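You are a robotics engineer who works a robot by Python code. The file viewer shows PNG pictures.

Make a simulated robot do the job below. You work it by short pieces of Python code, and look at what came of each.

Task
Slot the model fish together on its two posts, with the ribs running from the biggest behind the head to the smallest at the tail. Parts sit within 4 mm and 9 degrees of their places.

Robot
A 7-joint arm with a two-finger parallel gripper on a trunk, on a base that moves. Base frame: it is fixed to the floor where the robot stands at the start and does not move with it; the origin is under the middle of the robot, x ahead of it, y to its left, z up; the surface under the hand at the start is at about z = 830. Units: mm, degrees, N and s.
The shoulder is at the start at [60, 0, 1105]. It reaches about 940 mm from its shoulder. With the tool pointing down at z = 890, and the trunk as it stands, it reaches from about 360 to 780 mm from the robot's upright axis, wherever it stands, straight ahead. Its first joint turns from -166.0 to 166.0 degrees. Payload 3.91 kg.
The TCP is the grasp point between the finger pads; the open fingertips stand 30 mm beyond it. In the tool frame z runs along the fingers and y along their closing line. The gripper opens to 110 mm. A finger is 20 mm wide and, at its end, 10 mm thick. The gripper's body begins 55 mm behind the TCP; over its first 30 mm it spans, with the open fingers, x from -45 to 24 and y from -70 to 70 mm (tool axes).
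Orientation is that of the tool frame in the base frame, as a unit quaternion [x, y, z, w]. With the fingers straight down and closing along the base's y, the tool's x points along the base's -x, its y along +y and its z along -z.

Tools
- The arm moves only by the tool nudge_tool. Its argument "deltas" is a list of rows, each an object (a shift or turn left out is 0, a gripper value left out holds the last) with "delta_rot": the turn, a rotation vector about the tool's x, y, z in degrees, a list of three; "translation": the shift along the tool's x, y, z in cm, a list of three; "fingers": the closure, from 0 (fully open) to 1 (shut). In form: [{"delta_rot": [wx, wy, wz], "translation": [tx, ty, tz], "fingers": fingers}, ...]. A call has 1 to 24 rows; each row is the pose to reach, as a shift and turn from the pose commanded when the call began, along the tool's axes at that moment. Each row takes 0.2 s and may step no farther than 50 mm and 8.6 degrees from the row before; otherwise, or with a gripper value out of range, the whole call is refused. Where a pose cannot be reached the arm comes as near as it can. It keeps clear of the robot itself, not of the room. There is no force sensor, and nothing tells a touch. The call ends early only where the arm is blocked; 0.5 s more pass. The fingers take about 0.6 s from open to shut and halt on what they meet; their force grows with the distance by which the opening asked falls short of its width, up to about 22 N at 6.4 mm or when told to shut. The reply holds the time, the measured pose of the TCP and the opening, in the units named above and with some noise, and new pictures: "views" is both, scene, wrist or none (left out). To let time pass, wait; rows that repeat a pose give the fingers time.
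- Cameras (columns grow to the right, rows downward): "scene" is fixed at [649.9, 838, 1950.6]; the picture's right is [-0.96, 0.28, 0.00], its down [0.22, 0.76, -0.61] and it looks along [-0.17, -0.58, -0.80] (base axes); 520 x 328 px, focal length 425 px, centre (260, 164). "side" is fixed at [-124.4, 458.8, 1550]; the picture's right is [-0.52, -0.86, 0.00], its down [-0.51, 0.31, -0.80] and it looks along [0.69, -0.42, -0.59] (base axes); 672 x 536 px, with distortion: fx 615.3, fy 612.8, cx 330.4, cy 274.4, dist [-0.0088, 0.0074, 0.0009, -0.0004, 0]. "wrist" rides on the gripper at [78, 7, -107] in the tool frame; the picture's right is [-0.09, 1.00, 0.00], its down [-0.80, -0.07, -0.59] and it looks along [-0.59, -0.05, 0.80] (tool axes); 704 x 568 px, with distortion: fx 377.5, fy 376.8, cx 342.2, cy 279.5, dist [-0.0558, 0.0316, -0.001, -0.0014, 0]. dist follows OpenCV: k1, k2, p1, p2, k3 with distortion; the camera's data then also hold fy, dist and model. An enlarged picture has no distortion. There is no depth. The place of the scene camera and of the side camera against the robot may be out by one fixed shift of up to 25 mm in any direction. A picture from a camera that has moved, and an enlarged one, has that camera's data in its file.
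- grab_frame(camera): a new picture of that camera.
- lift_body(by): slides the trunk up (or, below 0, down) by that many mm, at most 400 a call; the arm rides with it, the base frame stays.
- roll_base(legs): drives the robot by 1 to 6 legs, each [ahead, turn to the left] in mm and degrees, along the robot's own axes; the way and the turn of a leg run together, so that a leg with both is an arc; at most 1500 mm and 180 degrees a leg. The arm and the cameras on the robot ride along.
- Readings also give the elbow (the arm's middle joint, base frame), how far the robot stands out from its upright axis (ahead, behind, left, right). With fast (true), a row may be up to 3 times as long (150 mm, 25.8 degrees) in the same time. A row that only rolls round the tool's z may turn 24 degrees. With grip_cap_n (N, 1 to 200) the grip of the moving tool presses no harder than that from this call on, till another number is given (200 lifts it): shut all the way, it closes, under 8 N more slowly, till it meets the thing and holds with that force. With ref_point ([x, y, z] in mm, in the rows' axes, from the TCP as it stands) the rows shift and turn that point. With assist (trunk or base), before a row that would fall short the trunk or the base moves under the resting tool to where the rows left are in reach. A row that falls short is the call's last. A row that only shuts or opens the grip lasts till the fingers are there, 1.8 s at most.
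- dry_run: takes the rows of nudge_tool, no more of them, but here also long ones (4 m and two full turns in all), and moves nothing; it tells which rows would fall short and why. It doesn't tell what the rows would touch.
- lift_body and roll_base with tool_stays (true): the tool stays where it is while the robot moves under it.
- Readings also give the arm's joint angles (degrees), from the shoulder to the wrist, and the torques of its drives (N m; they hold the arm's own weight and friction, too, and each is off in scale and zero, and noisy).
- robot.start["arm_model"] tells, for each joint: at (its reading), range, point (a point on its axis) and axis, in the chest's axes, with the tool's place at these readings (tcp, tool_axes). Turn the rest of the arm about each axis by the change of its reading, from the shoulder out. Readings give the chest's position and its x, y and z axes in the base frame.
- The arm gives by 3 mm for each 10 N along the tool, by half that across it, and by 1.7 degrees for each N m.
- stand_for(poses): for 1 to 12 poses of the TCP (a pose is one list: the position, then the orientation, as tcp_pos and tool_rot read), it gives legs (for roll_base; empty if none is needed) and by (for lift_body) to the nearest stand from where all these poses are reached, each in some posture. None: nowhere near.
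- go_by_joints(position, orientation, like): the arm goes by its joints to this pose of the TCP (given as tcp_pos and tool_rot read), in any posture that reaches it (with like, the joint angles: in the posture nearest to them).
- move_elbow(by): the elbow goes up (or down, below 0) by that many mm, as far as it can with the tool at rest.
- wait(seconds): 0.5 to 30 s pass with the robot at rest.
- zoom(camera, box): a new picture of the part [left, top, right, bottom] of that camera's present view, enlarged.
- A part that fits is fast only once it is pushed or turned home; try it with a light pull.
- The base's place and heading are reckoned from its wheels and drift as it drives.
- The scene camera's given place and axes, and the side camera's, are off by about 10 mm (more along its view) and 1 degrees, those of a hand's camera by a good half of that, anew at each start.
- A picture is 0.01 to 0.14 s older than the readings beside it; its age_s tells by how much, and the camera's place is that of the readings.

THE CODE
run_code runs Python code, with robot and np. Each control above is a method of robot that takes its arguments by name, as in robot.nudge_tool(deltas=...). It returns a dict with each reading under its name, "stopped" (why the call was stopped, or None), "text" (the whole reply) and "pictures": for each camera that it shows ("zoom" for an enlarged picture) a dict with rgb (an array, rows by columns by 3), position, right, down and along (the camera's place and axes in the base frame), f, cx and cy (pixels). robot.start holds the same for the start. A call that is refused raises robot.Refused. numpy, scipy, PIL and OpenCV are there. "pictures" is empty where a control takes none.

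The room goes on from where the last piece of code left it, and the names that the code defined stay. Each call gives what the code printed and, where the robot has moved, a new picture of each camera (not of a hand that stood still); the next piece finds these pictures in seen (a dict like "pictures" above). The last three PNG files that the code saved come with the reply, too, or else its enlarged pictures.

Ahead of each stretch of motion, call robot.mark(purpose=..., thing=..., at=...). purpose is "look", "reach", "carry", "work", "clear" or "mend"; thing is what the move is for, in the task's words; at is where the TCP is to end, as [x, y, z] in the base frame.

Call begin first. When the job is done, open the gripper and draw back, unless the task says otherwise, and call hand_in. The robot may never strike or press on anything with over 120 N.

Request:
begin()

```text
The code runs in /workdir/runs/start0.
clock: 0.0
tcp_pos: [405.8, -239.1, 1086.6]
tool_rot: [0.0, 1.0, 0.0, 0.0]
grip_width: 109.7
joint angles: [37.0, 12.0, 2.6, 114.1, -0.7, 53.9, -34.0]
joint torques: [-0.68, -13.19, -0.22, -7.02, -0.09, 0.06, -0.18]
elbow: [155.3, -66.4, 1466.5]
trunk travel left (down, up): [-550.0, 60.0]
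robot x, y, heading: [1.0, -0.4, -0.1]
stands out: [465.0, 250.0, 258.0, 310.0]
chest position: [0.1, -0.4, 1104.0]
chest axes: [[1.0, 0.0, 0.0], [0.0, 1.0, 0.0], [0.0, 0.0, 1.0]]
at 0 s; pictures: scene, wrist, side
```

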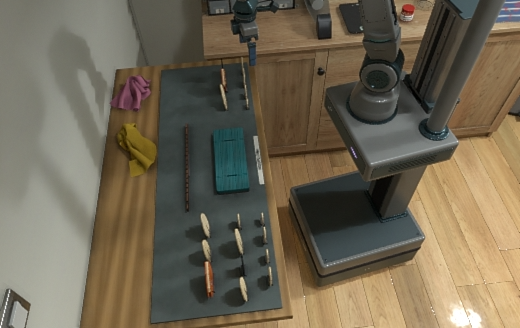

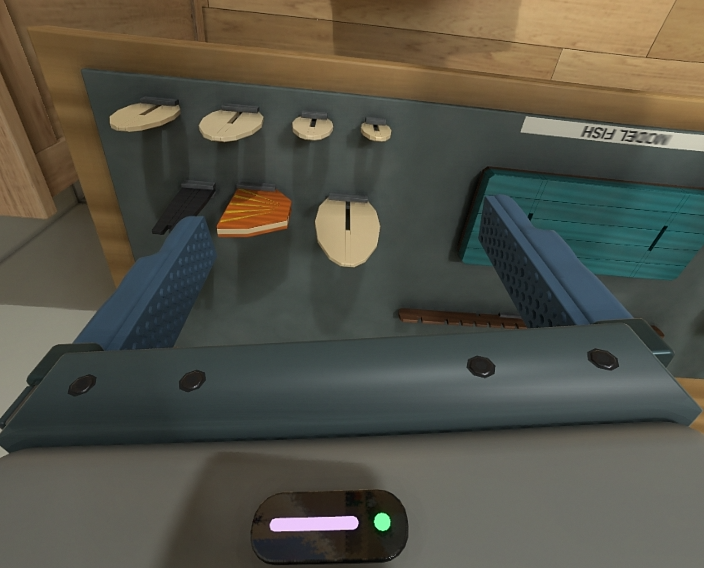

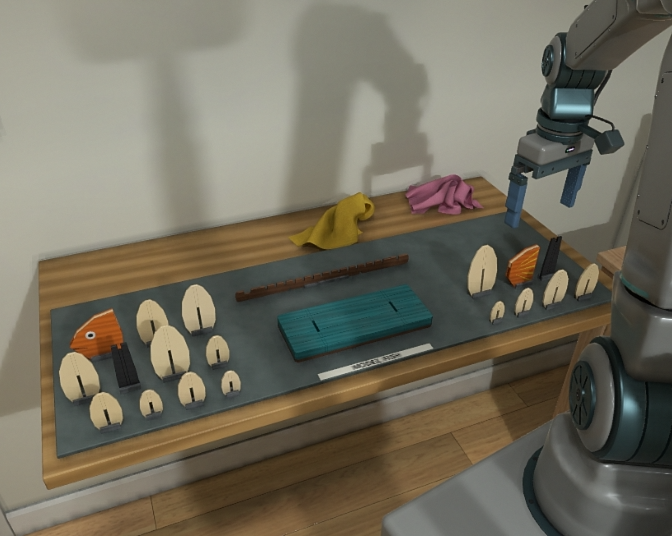

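```python
from PIL import Image
import json
def save(p,name):
    Image.fromarray(p['rgb'] if isinstance(p,dict) else p).save(name)
print(robot.start.keys())
print(robot.start['text'])
print(robot.start['arm_model'])
for k,p in robot.start['pictures'].items():
    print(k,{a:b for a,b in p.items() if a!='rgb'})
z1=robot.zoom(camera='side',box=[40,270,260,445]); save(z1['pictures']['zoom'],'a.png')
z2=robot.zoom(camera='side',box=[225,225,455,400]); save(z2['pictures']['zoom'],'b.png')
z3=robot.zoom(camera='side',box=[450,215,620,345]); save(z3['pictures']['zoom'],'c.png')
print({a:b for a,b in z1['pictures']['zoom'].items() if a!='rgb'}, z1['pictures']['zoom']['rgb'].shape)
```

```text
dict_keys(['stopped', 'text', 'clock', 'tcp_pos', 'tool_rot', 'grip_width', 'joint angles', 'joint torques', 'elbow', 'trunk travel left (down, up)', 'robot x, y, heading', 'stands out', 'chest position', 'chest axes', 'pictures', 'arm_model'])
clock: 0.0
tcp_pos: [405.8, -239.1, 1086.6]
tool_rot: [0.0, 1.0, 0.0, 0.0]
grip_width: 109.7
joint angles: [37.0, 12.0, 2.6, 114.1, -0.7, 53.9, -34.0]
joint torques: [-0.68, -13.19, -0.22, -7.02, -0.09, 0.06, -0.18]
elbow: [155.3, -66.4, 1466.5]
trunk travel left (down, up): [-550.0, 60.0]
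robot x, y, heading: [1.0, -0.4, -0.1]
stands out: [465.0, 250.0, 258.0, 310.0]
chest position: [0.1, -0.4, 1104.0]
chest axes: [[1.0, 0.0, 0.0], [0.0, 1.0, 0.0], [0.0, 0.0, 1.0]]
{'at': [36.97, 12.03, 2.59, 114.08, -0.67, 53.9, -34.04], 'range': [[-164.0, 164.0], [-84.0, 118.0], [-147.0, 147.0], [2.0, 147.0], [-164.0, 164.0], [-115.0, 115.0], [-172.0, 172.0]], 'point': [[60.0, 0.0, -159.9], [60.0, 0.0, 0.1], [78.9, -14.3, 111.6], [153.8, -68.5, 363.9], [247.0, -132.0, 328.4], [406.3, -239.6, 188.2], [406.3, -239.6, 118.2]], 'axis': [[0.0, 0.0, -1.0], [0.6014, 0.799, 0.0], [0.1665, -0.1253, 0.978], [0.5654, 0.8247, 0.0094], [0.6696, -0.4523, -0.5891], [0.5598, 0.8286, 0.0], [0.0, 0.0, -1.0]], 'slides': [False, False, False, False, False, False, False], 'tcp': [406.3, -239.6, -16.8], 'tool_axes': [[-1.0, 0.0, 0.0], [0.0, 1.0, 0.0], [0.0, 0.0, -1.0]]}
scene {'position': array([ 649.9,  838. , 1950.6]), 'right': array([-0.9607,  0.2777,  0.    ]), 'down': array([ 0.2208,  0.7639, -0.6064]), 'along': array([-0.1684, -0.5826, -0.7951]), 'f': 425.0, 'cx': 260.0, 'cy': 164.0, 'age_s': 0.07}
wrist {'position': array([ 328. , -232.2, 1195. ]), 'right': array([ 8.88e-02,  9.96e-01, -2.00e-04]), 'down': array([ 0.8009, -0.0713,  0.5946]), 'along': array([ 0.5922, -0.053 , -0.804 ]), 'f': 377.5, 'cx': 342.2, 'cy': 279.5, 'fy': 376.8, 'dist': array([-0.0558,  0.0316, -0.001 , -0.0014,  0.    ]), 'model': 'radial', 'age_s': 0.039}
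side {'position': array([-124.4,  458.8, 1550. ]), 'right': array([-0.5165, -0.8563,  0.    ]), 'down': array([-0.5094,  0.3073, -0.8038]), 'along': array([ 0.6883, -0.4152, -0.5949]), 'f': 615.3, 'cx': 330.4, 'cy': 274.4, 'fy': 612.8, 'dist': array([-0.0088,  0.0074,  0.0009, -0.0004,  0.    ]), 'model': 'radial', 'age_s': 0.1}
{'position': array([-124.4,  458.8, 1550. ]), 'right': array([-0.5165, -0.8563,  0.    ]), 'down': array([-0.5094,  0.3073, -0.8038]), 'along': array([ 0.6883, -0.4152, -0.5949]), 'f': 1877.1, 'cx': 886.8, 'cy': 14.3, 'age_s': 0.1} (538, 672, 3)
at 0 s; pictures: a.png, b.png, c.png
```

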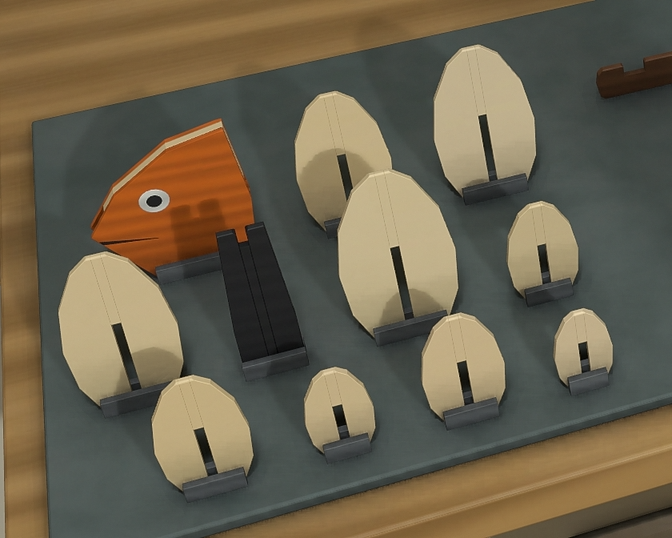

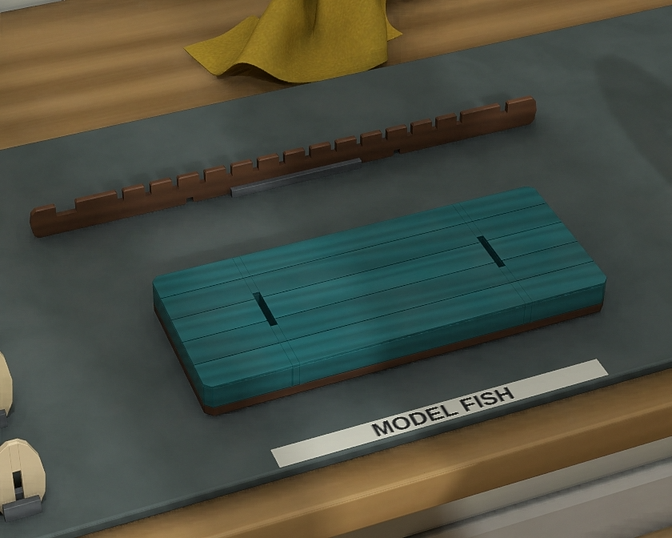

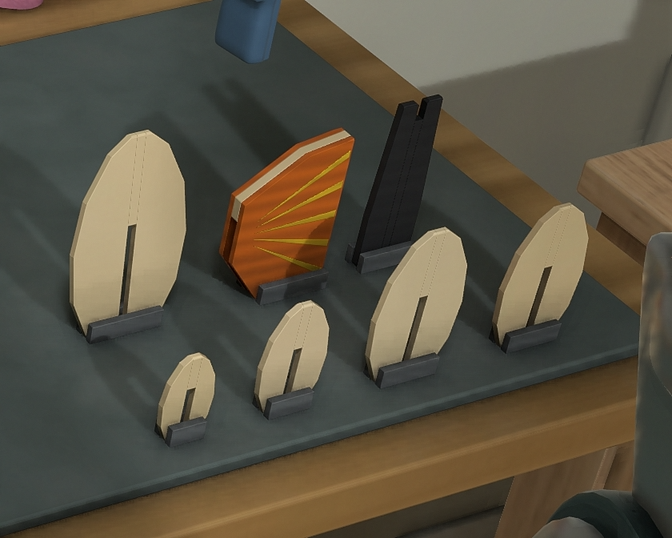

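```python
def Z(cam,box,name=None):
    p=robot.zoom(camera=cam,box=box)['pictures']['zoom']
    if name: save(p,name)
    return p
s1=Z('side',[228,255,328,315],'a.png')
s2=Z('side',[315,240,415,300],'b.png')
s3=Z('scene',[165,115,275,220],'c.png')
```

```text
at 0 s; pictures: a.png, b.png, c.png
```

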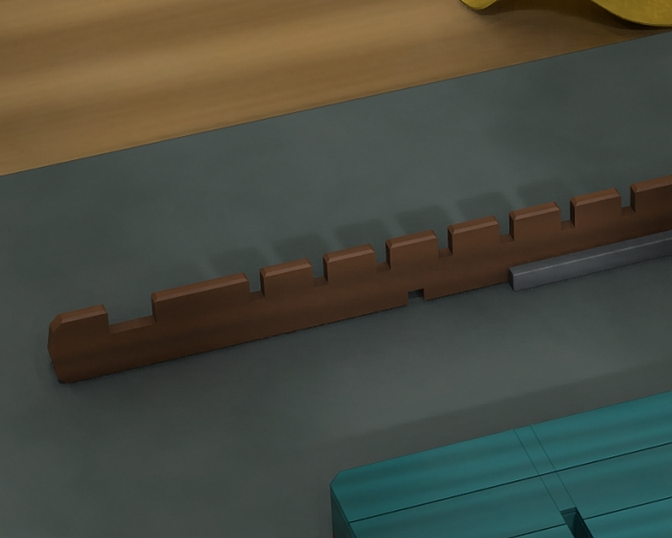

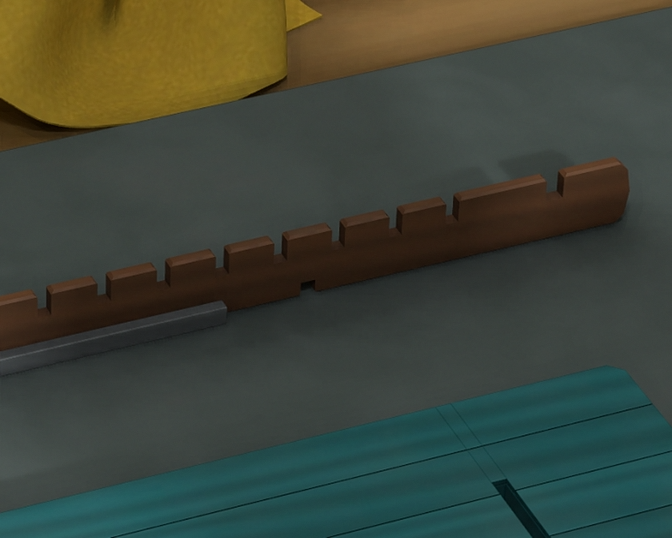

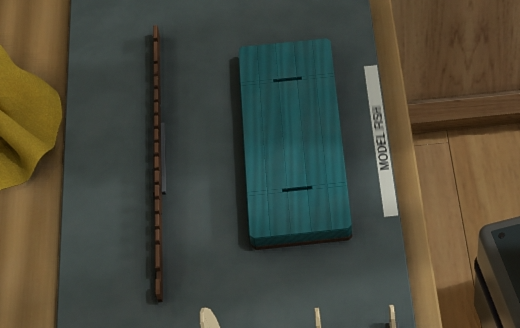

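```python
w1=Z('wrist',[95,70,305,250],'a.png')
w2=Z('wrist',[270,90,480,280],'b.png')
w3=Z('wrist',[390,140,704,390],'c.png')
```

```text
at 0 s; pictures: a.png, b.png, c.png
```

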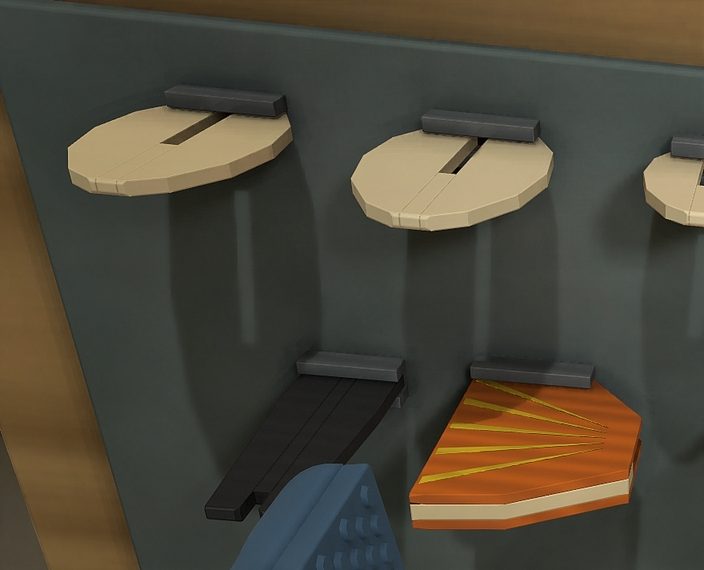

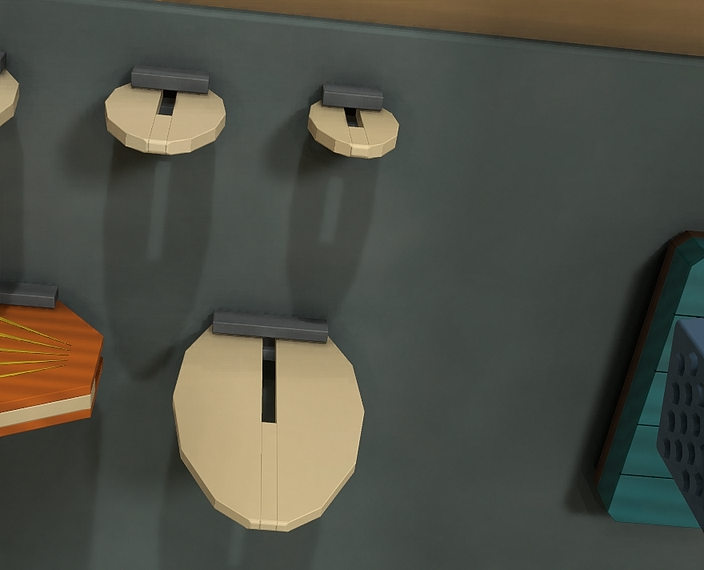

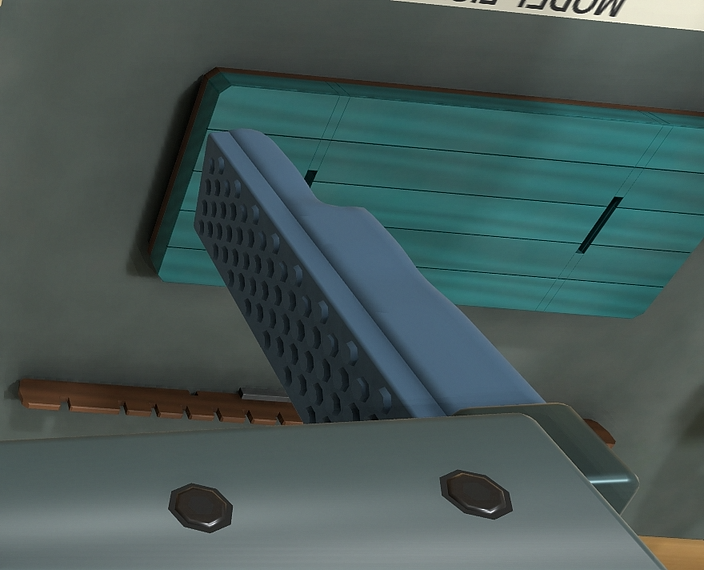

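```python
import cv2
from scipy.spatial.transform import Rotation as Rot
np.set_printoptions(precision=2,suppress=True,linewidth=160)
def camR(p):
    R=np.array([p['right'],p['down'],p['along']],float)
    U,_,Vt=np.linalg.svd(R); return U@Vt
def ray(p,uv):
    uv=np.array(uv,float)
    if 'dist' in p:
        K=np.array([[p['f'],0,p['cx']],[0,p.get('fy',p['f']),p['cy']],[0,0,1]])
        n=cv2.undistortPoints(uv.reshape(1,1,2),K,np.array(p['dist'])).ravel()
    else:
        n=np.array([(uv[0]-p['cx'])/p['f'],(uv[1]-p['cy'])/p['f']])
    d=camR(p).T@np.array([n[0],n[1],1.]); return np.array(p['position'],float),d/np.linalg.norm(d)
def onz(p,uv,z):
    o,d=ray(p,uv); return o+d*(z-o[2])/d[2]
def onx(p,uv,x):
    o,d=ray(p,uv); return o+d*(x-o[0])/d[0]
def tri(*obs):
    A=np.zeros((3,3));b=np.zeros(3)
    for p,uv in obs:
        o,d=ray(p,uv);M=np.eye(3)-np.outer(d,d);A+=M;b+=M@o
    X=np.linalg.solve(A,b)
    return X,[round(float(np.linalg.norm(np.cross(X-ray(p,uv)[0],ray(p,uv)[1]))),1) for p,uv in obs]
Z1=z1['pictures']['zoom'];Z2=z2['pictures']['zoom'];Z3=z3['pictures']['zoom']
print('slot L near',tri((Z2,(273,324)),(s3,(312,187)),(w3,(617,198))))
print('slot L far',tri((Z2,(257,293)),(s3,(283,189.5)),(w3,(581,252))))
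print('slot R near',tri((Z2,(502,266)),(s3,(301,78)),(w3,(313,171))))
print('slot R far',tri((Z2,(481,236)),(s3,(273.5,80))))
print('big rib slot top',tri((Z3,(132,225)),(w2,(269,422))))
print('big rib top',tri((Z3,(143,131)),(w2,(269,525))))
print('small rib top',tri((Z3,(197,353)),(w2,(361,152))))
print('post top',tri((Z3,(436,96)),(w1,(222,513))))
for uv in [(60,381),(417,300)]: print(onz(s1,uv,830))
for uv in [(308,291),(622,220)]: print(onz(s2,uv,830))
for k in ['side','scene','wrist']: print(robot.start['pictures'][k]['rgb'].shape)
a=Z('side',[55,295,155,400],'a.png')
b=Z('side',[495,225,575,300],'b.png')
c=Z('scene',[180,200,290,315],'c.png')
```

```text
slot L near (array([519.96,  77.32, 878.97]), [13.3, 15.4, 12.9])
slot L far (array([547.51,  72.09, 879.22]), [13.0, 14.5, 12.4])
slot R near (array([494.39, -61.19, 881.8 ]), [13.3, 13.2, 10.9])
slot R far (array([512.63, -45.99, 902.47]), [5.8, 5.8])
big rib slot top (array([ 496.64, -240.73,  898.19]), [4.0, 4.0])
big rib top (array([ 501.82, -242.01,  946.13]), [3.8, 3.8])
small rib top (array([ 420.42, -209.72,  890.16]), [3.2, 3.2])
post top (array([ 459.89, -385.1 ,  941.92]), [3.7, 3.7])
[725.1  148.86 830.  ]
[706.32  47.32 830.  ]
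[680.84 -97.01 830.  ]
[ 662.14 -197.64  830.  ]
(536, 672, 3)
(328, 520, 3)
(568, 704, 3)
at 0 s; pictures: a.png, b.png, c.png
```

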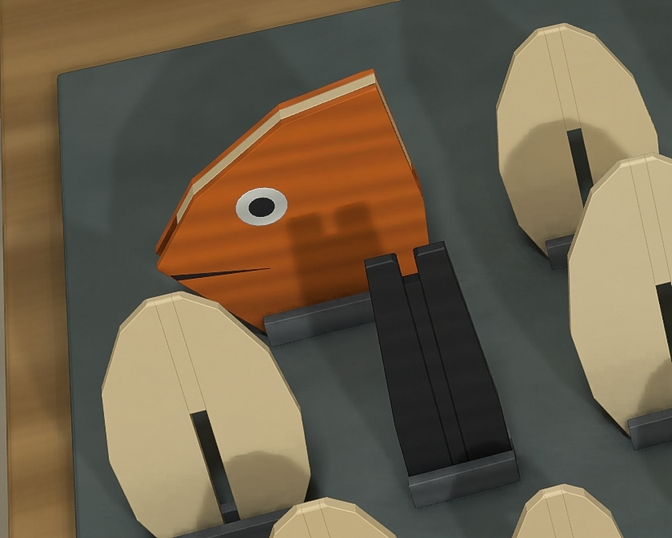

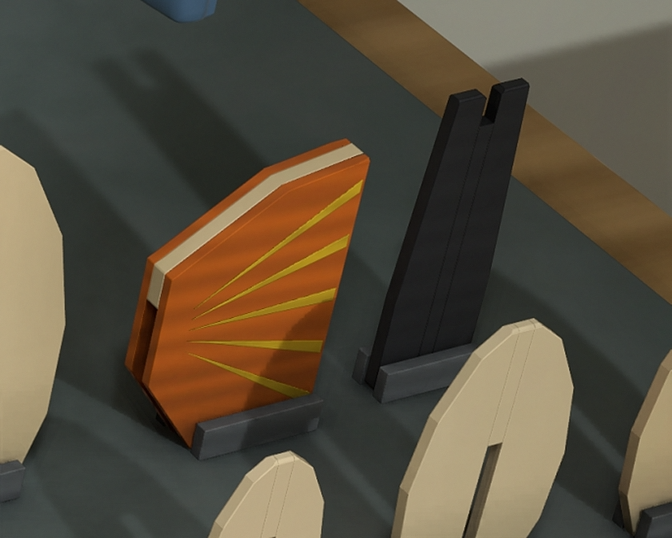

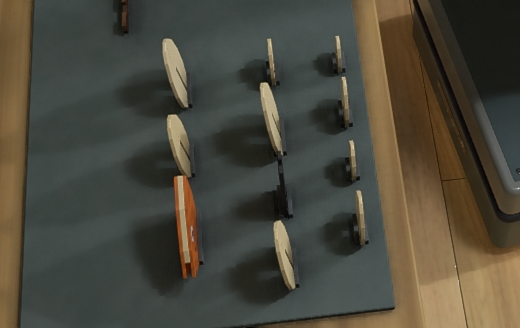

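```python
for i in range(6):
    r=robot.grab_frame(camera='wrist')
    p=r['pictures']['wrist']
    print(list(r.keys()),p['position'],p['right'].tolist(),p['down'].tolist(),p['age_s'])
print(r['text'])
r=robot.dry_run(deltas=[{'translation':[0,0,1]}]); print(r)
a=Z('side',[480,120,640,248],'a.png')
b=Z('scene',[200,0,300,125],'b.png')
c=Z('side',[520,10,660,160],'c.png')
```

```text
['stopped', 'text', 'taken', 'pictures'] [ 328.  -232.2 1195. ] [0.0888, 0.996, -0.0002] [0.8009, -0.0713, 0.5946] 0.039
['stopped', 'text', 'taken', 'pictures'] [ 328.  -232.2 1195. ] [0.0888, 0.996, -0.0002] [0.8009, -0.0713, 0.5946] 0.039
['stopped', 'text', 'taken', 'pictures'] [ 328.  -232.2 1195. ] [0.0888, 0.996, -0.0002] [0.8009, -0.0713, 0.5946] 0.039
['stopped', 'text', 'taken', 'pictures'] [ 328.  -232.2 1195. ] [0.0888, 0.996, -0.0002] [0.8009, -0.0713, 0.5946] 0.039
['stopped', 'text', 'taken', 'pictures'] [ 328.  -232.2 1195. ] [0.0888, 0.996, -0.0002] [0.8009, -0.0713, 0.5946] 0.039
['stopped', 'text', 'taken', 'pictures'] [ 328.  -232.2 1195. ] [0.0888, 0.996, -0.0002] [0.8009, -0.0713, 0.5946] 0.039
taken
{'stopped': None, 'text': 'every row is in reach', 'every row is in reach': '', 'pictures': {}}
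at 0 s; pictures: scene, wrist, side, a.png, b.png, c.png
```

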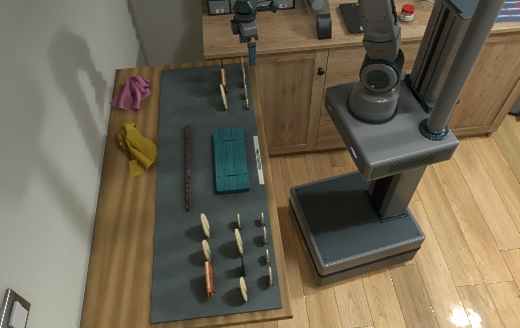

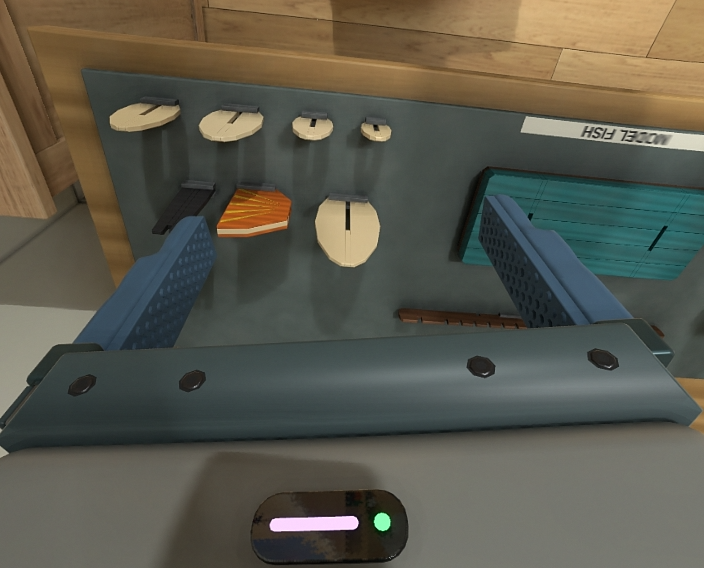

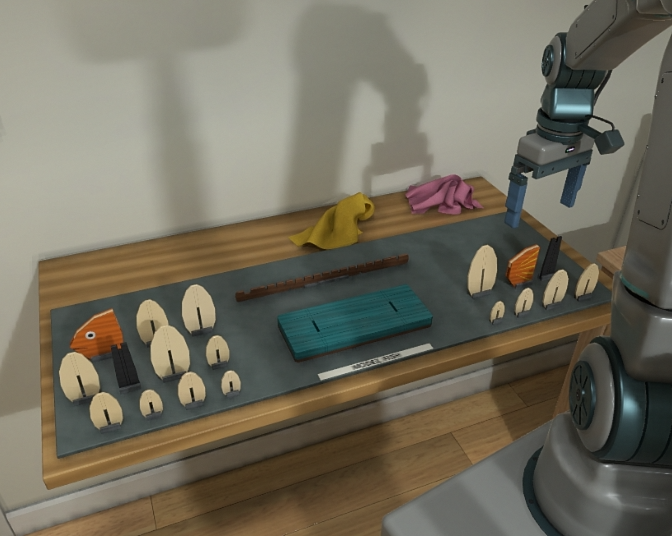

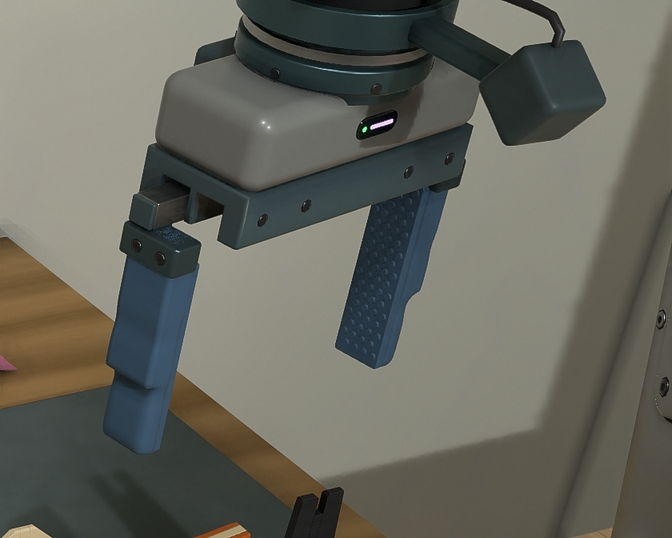

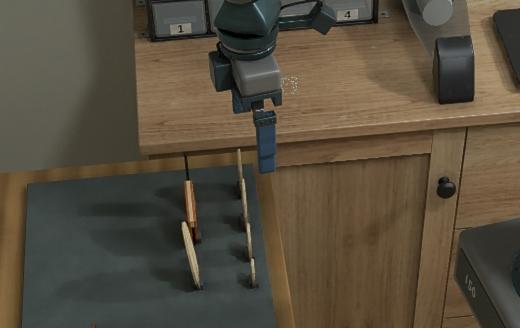

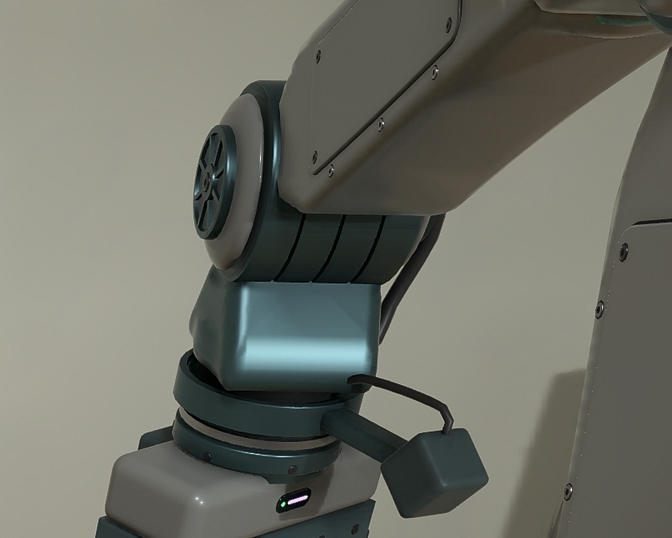

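```python
import time, os, pickle
print(os.getcwd(), os.cpu_count())
SZ={'side':(672,536),'scene':(520,328),'wrist':(704,568)}
def hires(cam,box=None,s=4):
    W,H=SZ[cam]
    if box is None: box=[0,0,W,H]
    tw,th=W/s,H/s
    l,t,r,b=box
    nx=max(1,int(np.ceil((r-l-tw)/(tw*0.9)-1e-6))+1); ny=max(1,int(np.ceil((b-t-th)/(th*0.9)-1e-6))+1)
    xs=np.linspace(l,r-tw,nx) if nx>1 else [(l+r-tw)/2]
    ys=np.linspace(t,b-th,ny) if ny>1 else [(t+b-th)/2]
    tiles=[]
    for y in ys:
        for x in xs:
            x=min(max(x,0),W-tw); y=min(max(y,0),H-th)
            tiles.append(robot.zoom(camera=cam,box=[int(round(x)),int(round(y)),int(round(x))+int(tw),int(round(y))+int(th)])['pictures']['zoom'])
    f=float(np.median([q['f'] for q in tiles]))
    ext=np.array([[(-q['cx'])/q['f'],(-q['cy'])/q['f'],(q['rgb'].shape[1]-1-q['cx'])/q['f'],(q['rgb'].shape[0]-1-q['cy'])/q['f']] for q in tiles])*f
    x0,y0=ext[:,0].min(),ext[:,1].min(); w=int(ext[:,2].max()-x0)+1; h=int(ext[:,3].max()-y0)+1
    acc=np.zeros((h,w,3),np.float32); wt=np.zeros((h,w),np.float32)
    for q in tiles:
        k=f/q['f']; M=np.array([[k,0,-x0-k*q['cx']],[0,k,-y0-k*q['cy']]])
        hh,ww=q['rgb'].shape[:2]
        m=np.minimum.outer(np.minimum(np.arange(hh),np.arange(hh)[::-1]),np.minimum(np.arange(ww),np.arange(ww)[::-1])).astype(np.float32).clip(0,20)+0.01
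        mw=cv2.warpAffine(m,M,(w,h),flags=cv2.INTER_LINEAR)
        acc+=cv2.warpAffine(q['rgb'].astype(np.float32),M,(w,h),flags=cv2.INTER_LINEAR,borderMode=cv2.BORDER_REPLICATE)*mw[...,None]; wt+=mw
    q=tiles[0]
    return dict(rgb=(acc/np.maximum(wt,1e-6)[...,None]).clip(0,255).astype(np.uint8),position=q['position'],right=q['right'],down=q['down'],along=q['along'],f=f,cx=-x0,cy=-y0,cam=cam,n=len(tiles),fs=[q['f'] for q in tiles])
t=time.time(); HS0=hires('side',[30,110,640,480],6); print(time.time()-t,HS0['n'],HS0['rgb'].shape,HS0['f'],HS0['cx'],HS0['cy'],np.ptp(HS0['fs']))
t=time.time(); HC0=hires('scene',[140,0,300,328],6); print(time.time()-t,HC0['n'],HC0['rgb'].shape,HC0['f'],HC0['cx'],HC0['cy'],np.ptp(HC0['fs']))
t=time.time(); HW0=hires('wrist',[20,20,704,420],4); print(time.time()-t,HW0['n'],HW0['rgb'].shape,HW0['f'],HW0['cx'],HW0['cy'],np.ptp(HW0['fs']))
save(cv2.resize(HS0['rgb'],None,fx=.4,fy=.4,interpolation=cv2.INTER_AREA),'a.png')
save(HC0['rgb'],'b.png')
save(cv2.resize(HW0['rgb'],None,fx=.5,fy=.5,interpolation=cv2.INTER_AREA),'c.png')
```

```text
/workdir/runs/start0 2
34.904338121414185 30 (2233, 3662, 3) 3685.1 1802.2921001141365 993.5407249931862 24.300000000000182
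5.506124973297119 14 (1977, 961, 3) 2569.8 725.6 991.6 0.0
18.405880212783813 20 (1599, 2717, 3) 1461.6 1274.7676490747085 1032.7286480539128 56.5
at 0 s; pictures: a.png, b.png, c.png
```

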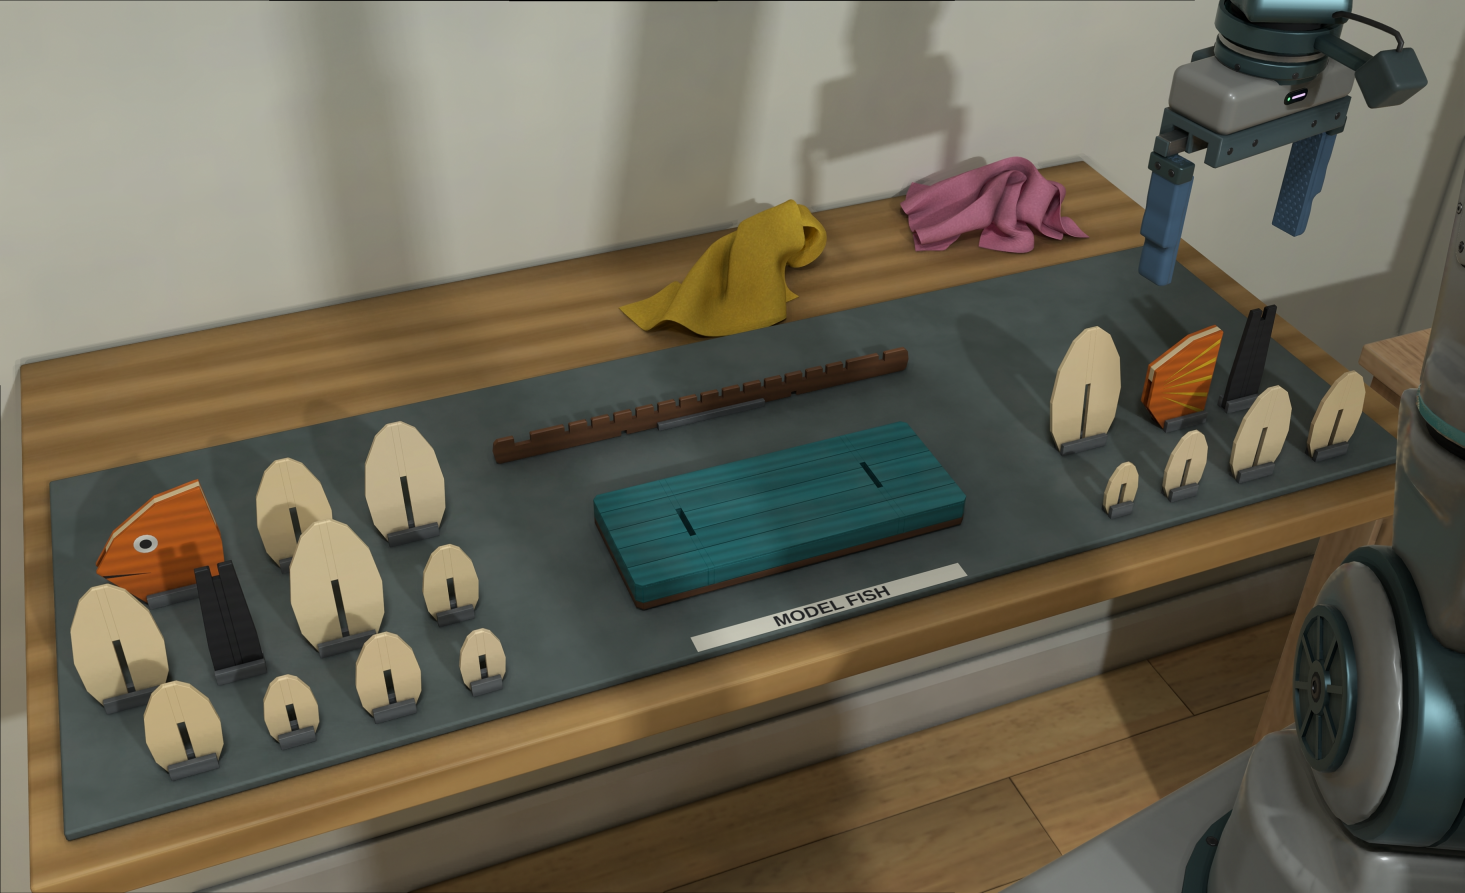

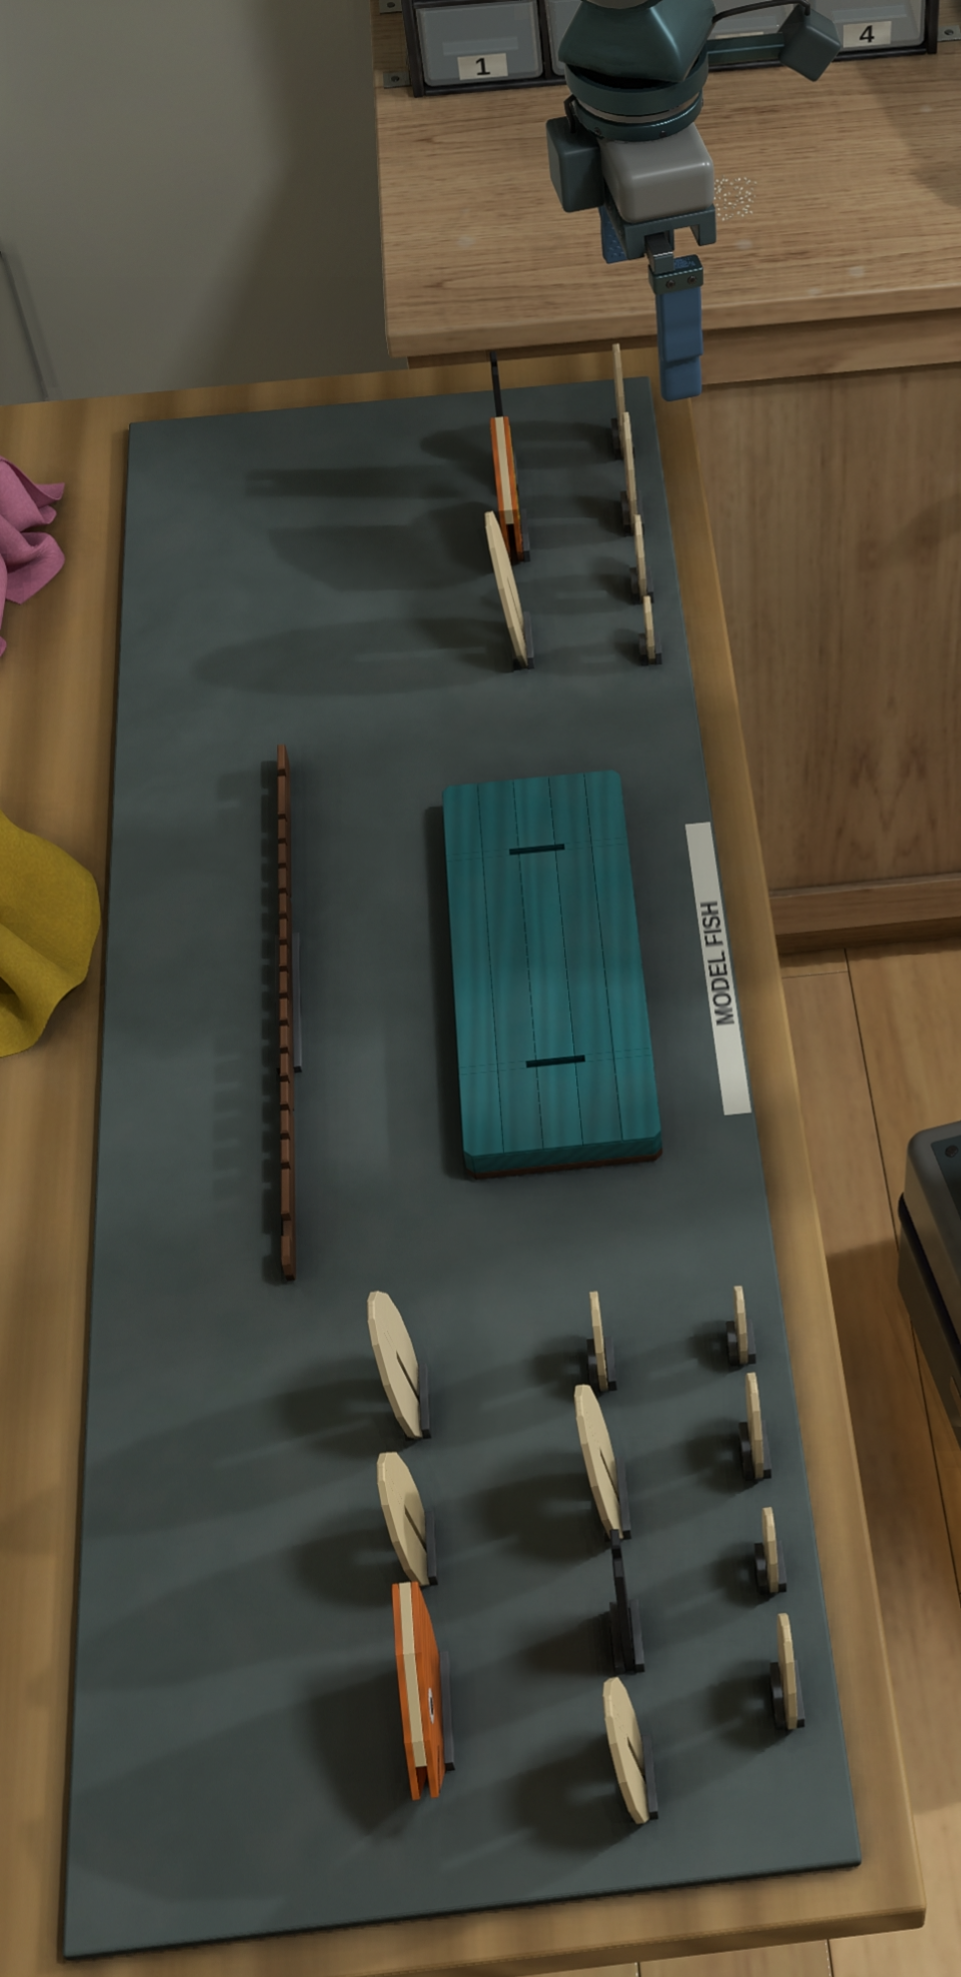

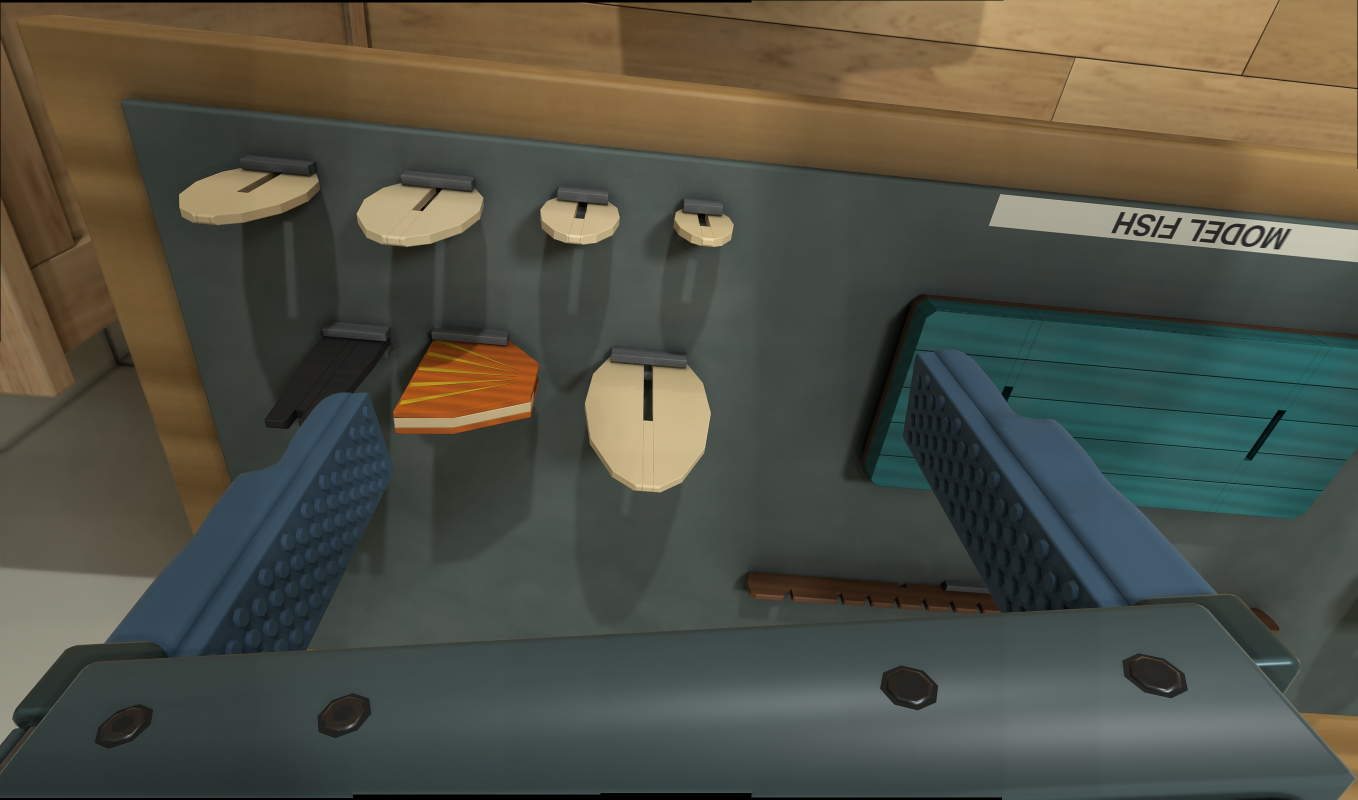

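```python
from scipy.optimize import least_squares
def corr(p,c):
    # c: 3 shift (camera axes, mm), 3 rotvec (camera axes, deg)
    R=camR(p); q=dict(p)
    R2=Rot.from_rotvec(np.radians(c[3:6])).as_matrix().T@R
    q['position']=np.array(p['position'])+R.T@np.array(c[:3]); q['right'],q['down'],q['along']=R2
    return q
def proj(p,X):
    R=np.array([p['right'],p['down'],p['along']]); Y=(np.asarray(X,float)-p['position'])@R.T
    return np.stack([p['cx']+p['f']*Y[...,0]/Y[...,2],p['cy']+p['f']*Y[...,1]/Y[...,2]],-1)
obs={ # side(x2.5), scene, wrist(x2), flat-class
'matNL':((66,834),(860,1862),None,'m'),'matFL':((51,481),(65,1955),None,'m'),'matNR':(None,(647,377),(123,101),'m'),
'labFL':((691,637.5),(725,1115),None,'m'),'labNL':((698,652),(751,1112),None,'m'),'labFR':((958,563),(685,825),(989,226),'m'),'labNR':((968,575),(710,823),(1000,195),'m'),
'sLN':((692,534),(584,1058),(1281,411),'b'),'sLF':((680,509),(527,1064),(1249,459),'b'),'sRN':((879,487),(564,847),(1009,387),'b'),'sRF':((864,463),(510,852),None,'b'),
'tailtopR':((1219,327),(500,418),(394,423),None),'tailtopL':((1150,371),(509,510),(531,407),None),
'bigslot':((1087.5,384),None,(648,420),None),'smallslot':((1124,484),None,(705,226),None),'r2slot':((1189,460),None,(580,218),None),'r3slot':((1264,428),None,(418,210),None),'r4slot':((1341,410),None,(243,192),None),
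'headtop':((198,483),(405,1584),None,None),
}
names=list(obs)
def getobs(n):
    o=obs[n]; L=[]
    if o[0]: L.append((0,np.array(o[0])*2.5+0.75))
    if o[1]: L.append((1,np.array(o[1],float)))
    if o[2]: L.append((2,np.array(o[2])*2.+0.5))
    return L
base=[HS0,HC0,HW0]
X0=np.array([tri(*[(base[i],uv) for i,uv in getobs(n)])[0] for n in names])
T0=np.array([406,-239.2,1088.])
# fingertip centres (tool frame) : y=+-60 (mid thickness), z=30
fobs=[(0,np.array([0,60,30]),np.array([1156,280])*2.5),(0,np.array([0,-60,30]),np.array([1289,229])*2.5),(1,np.array([0,60,30]),np.array([682,393.])),
      (2,np.array([10,55,30]),np.array([917,352])*2.),(2,np.array([-10,55,30]),np.array([904,436])*2.),(2,np.array([10,-55,30]),np.array([366,394])*2.),(2,np.array([-10,-55,30]),np.array([392,468])*2.)]
RT0=np.diag([-1,1,-1.])
def res(x):
    cs=[corr(base[i],x[6*i:6*i+6]) for i in range(3)]; zm,zb=x[18:20]; X=x[20:].reshape(-1,3); r=[]
    for n,P in zip(names,X):
        for i,uv in getobs(n): r+=list((proj(cs[i],P)-uv)/3)
        if obs[n][3]=='m': r.append((P[2]-zm)/0.2)
        if obs[n][3]=='b': r.append((P[2]-zb)/0.2)
    for i,P,uv in fobs: r+=list((proj(cs[i],T0+RT0@P)-uv)/10)
    r+=list(x[0:3]/20)+list(x[3:6]/1)+list(x[6:9]/20)+list(x[9:12]/1)+list(x[12:15]/5)+list(x[15:18]/0.6)+[(zm-830)/8]
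    return np.array(r)
sol=least_squares(res,np.r_[np.zeros(18),830,855,X0.ravel()],loss='soft_l1')
x=sol.x; print(x[:6],x[6:12],x[12:18],x[18:20],sol.cost)
for n,P in zip(names,x[20:].reshape(-1,3)): print(n,P,[ (proj(corr(base[i],x[6*i:6*i+6]),P)-uv).round(1).tolist() for i,uv in getobs(n)])
for i,P,uv in fobs: print(i,P,proj(corr(base[i],x[6*i:6*i+6]),T0+RT0@P)-uv)
CC={'side':x[:6].copy(),'scene':x[6:12].copy(),'wrist':x[12:18].copy()}
PT=dict(zip(names,x[20:].reshape(-1,3)))
for a,b in [('matNR','matNL'),('sRN','sLN'),('labNR','labNL')]:
    d=PT[b]-PT[a]; print(a,b,np.degrees(np.arctan2(-d[0],d[1])),np.linalg.norm(d))
```

```text
[-2.48 -0.99  1.71 -0.32  0.2  -0.13] [-17.04  13.99   0.96  -0.41  -0.56   0.52] [-0.71  2.11  4.84 -0.19  0.11 -0.45] [836.39 859.68] 7.460656802504156
matNL [526.33 506.46 836.39] [[-0.2, -0.5], [0.7, -0.3]]
matFL [859.68 448.65 836.39] [[-0.3, 0.3], [-0.3, -0.5]]
matNR [ 358.72 -457.27  836.39] [[2.4, -0.4], [-0.0, 0.6]]
labFL [474.63 118.81 836.4 ] [[0.1, 0.3], [-0.6, 0.2]]
labNL [461.1  121.33 836.4 ] [[0.4, 0.0], [-0.2, 0.8]]
labFR [440.65 -78.2  836.39] [[-1.0, -1.0], [0.1, -0.4], [-0.3, -0.9]]
labNR [427.15 -76.08 836.4 ] [[-1.5, 0.4], [-1.0, -1.0], [-0.7, -0.9]]
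sLN [539.12  79.38 859.67] [[2.6, 1.6], [-1.3, 1.1], [1.0, 1.8]]
sLF [567.04  74.2  859.7 ] [[-1.4, 0.7], [0.9, -0.1], [-1.4, -0.4]]
sRN [513.93 -62.11 859.67] [[1.6, -0.1], [-0.3, 0.6], [0.9, 0.8]]
sRF [542.25 -68.32 859.67] [[-0.6, -0.5], [1.0, -1.3]]
tailtopR [ 477.33 -349.62  920.13] [[0.4, 1.2], [0.1, -1.2], [0.3, 0.7]]
tailtopL [ 488.21 -295.8   892.97] [[1.8, -1.5], [-2.2, 3.6], [0.7, -0.8]]
bigslot [ 500.   -242.82  892.36] [[0.7, 0.7], [0.3, 0.8]]
smallslot [ 422.6  -212.34  863.59] [[-0.6, -0.4], [-0.3, -0.5]]
r2slot [ 413.1  -265.23  870.52] [[-1.7, -0.8], [-0.7, -1.0]]
r3slot [ 402.33 -328.96  881.36] [[1.0, 0.3], [0.5, 0.5]]
r4slot [ 390.28 -398.33  878.93] [[-0.7, -0.1], [-0.3, -0.2]]
headtop [686.09 368.04 925.33] [[0.2, -0.2], [0.2, 0.3]]
0 [ 0 60 30] [-0.89 -3.7 ]
0 [  0 -60  30] [ 0.14 -0.96]
1 [ 0 60 30] [ 3.78 -1.26]
2 [10 55 30] [-1.79 -4.17]
2 [-10  55  30] [-3.25  4.24]
2 [ 10 -55  30] [ 1.28 -7.05]
2 [-10 -55  30] [4.23 9.17]
matNR matNL -9.865981255737573 978.1931852048037
sRN sLN -10.09752088206371 143.71522009546214
labNR labNL -9.757056370775745 200.31716034083473
at 0 s; pictures: none, as the robot has not moved
```

```python
TH=-9.87; ZM=836.4
O=(PT['sLN']+PT['sLF']+PT['sRN']+PT['sRF'])/4; O[2]=ZM
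def TR(th): 
    c,s=np.cos(np.radians(th)),np.sin(np.radians(th)); return np.array([[c,-s,0],[s,c,0],[0,0,1]])
def t2w(P): return np.asarray(P,float)@TR(TH).T+O   # table frame: a (away), b (left), h (up)
def w2t(P): return (np.asarray(P,float)-O)@TR(TH)
for n in names: print(n,w2t(PT[n]))
def rectify(p,org,ex,ey,xr,yr,s=8,grid=10,c=None):
    q=corr(p,CC[p['cam']] if c is None else c)
    xs=np.arange(xr[0],xr[1],np.sign(xr[1]-xr[0])/s); ys=np.arange(yr[1],yr[0],-1/s)
    G=np.asarray(org,float)+xs[None,:,None]*np.asarray(ex,float)+ys[:,None,None]*np.asarray(ey,float)
    uv=proj(q,t2w(G)).astype(np.float32)
    im=cv2.remap(p['rgb'],uv[...,0],uv[...,1],cv2.INTER_CUBIC)
    if grid:
        ov=im.copy()
        for g in range(int(np.ceil(min(xr)/grid))*grid,int(max(xr)),grid):
            i=int(round(abs(g-xr[0])*s)); cv2.line(ov,(i,0),(i,im.shape[0]),(255,255,0),1); cv2.putText(im,str(g),(i+2,12),0,0.4,(255,255,255),1);cv2.putText(ov,str(g),(i+2,12),0,0.4,(255,255,255),1)
        for g in range(int(np.ceil(yr[0]/grid))*grid,int(yr[1]),grid):
            i=int(round((yr[1]-g)*s)); cv2.line(ov,(0,i),(im.shape[1],i),(255,255,0),1); cv2.putText(im,str(g),(2,i-2),0,0.4,(255,255,255),1);cv2.putText(ov,str(g),(2,i-2),0,0.4,(255,255,255),1)
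        im=cv2.addWeighted(im,0.75,ov,0.25,0)
    return im
def onplane_t(p,uv,axis,val):
    q=corr(p,CC[p['cam']]); o,d=ray(q,uv); o=w2t(o); d=d@TR(TH); return o+d*(val-o[axis])/d[axis]
# holder front-bottom points
for n,uv in dict(L1=(487,693),L2=(397,717),L3=(298,745),L4=(194,776),M1=(457,624),M2=(349,653),M3=(240,681),M4=(130,712),F1=(414,542),spine=(560,452),R1=(1121,515),big=(1085,452)).items():
    print(n,onplane_t(HS0,np.array(uv)*2.5,2,0))
ab=w2t(PT['bigslot'])
save(np.hstack([rectify(HS0,[ab[0],ab[1],0],[0,1,0],[0,0,1],[45,-45],[-5,115],7),rectify(HW0,[ab[0],ab[1],0],[0,1,0],[0,0,1],[45,-45],[-5,115],7)]),'a.png')
a_sp=onplane_t(HS0,np.array((560,452))*2.5,2,0)[0]
im=rectify(HS0,[a_sp,0,0],[0,1,0],[0,0,1],[190,-190],[-8,35],8)
save(np.vstack([im[:,:1520],im[:,1520:3040]]),'b.png')
save(rectify(HC0,[0,0,50],[0,1,0],[1,0,0],[480,-480],[-140,160],1.6,50),'c.png')
```

```text
matNL [-99.86 490.81  -0.01]
matFL [238.45 491.    -0.01]
matNR [ -99.79 -487.38   -0.01]
labFL [-84.35 100.04  -0.  ]
labNL [-98.12 100.21  -0.  ]
labFR [-84.06 -99.88  -0.01]
labNR [ -97.72 -100.11    0.  ]
sLN [-14.05  72.25  23.27]
sLF [14.34 71.94 23.3 ]
sRN [-14.62 -71.46  23.27]
sRF [ 14.34 -72.73  23.27]
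tailtopR [  -1.4  -360.99   83.73]
tailtopL [   0.1  -306.1    56.57]
bigslot [   2.63 -251.89   55.96]
smallslot [ -78.85 -235.13   27.19]
r2slot [ -79.14 -288.86   34.12]
r3slot [ -78.83 -353.49   44.96]
r4slot [ -78.81 -423.91   42.53]
headtop [ 81.26 381.83  88.93]
L1 [-82.54 238.09  -0.  ]
L2 [-81.59 295.4    0.  ]
L3 [-81.84 356.39   0.  ]
L4 [-83.32 418.06   0.  ]
M1 [-15.92 241.91   0.  ]
M2 [-16.34 313.86   0.  ]
M3 [-15.63 383.25   0.  ]
M4 [-17.29 450.6    0.  ]
F1 [ 74.67 251.89   0.  ]
spine [135.56 126.02   0.  ]
R1 [ -81.99 -235.77    0.  ]
big [  -9.55 -251.31    0.  ]
at 0 s; pictures: a.png, b.png, c.png
```

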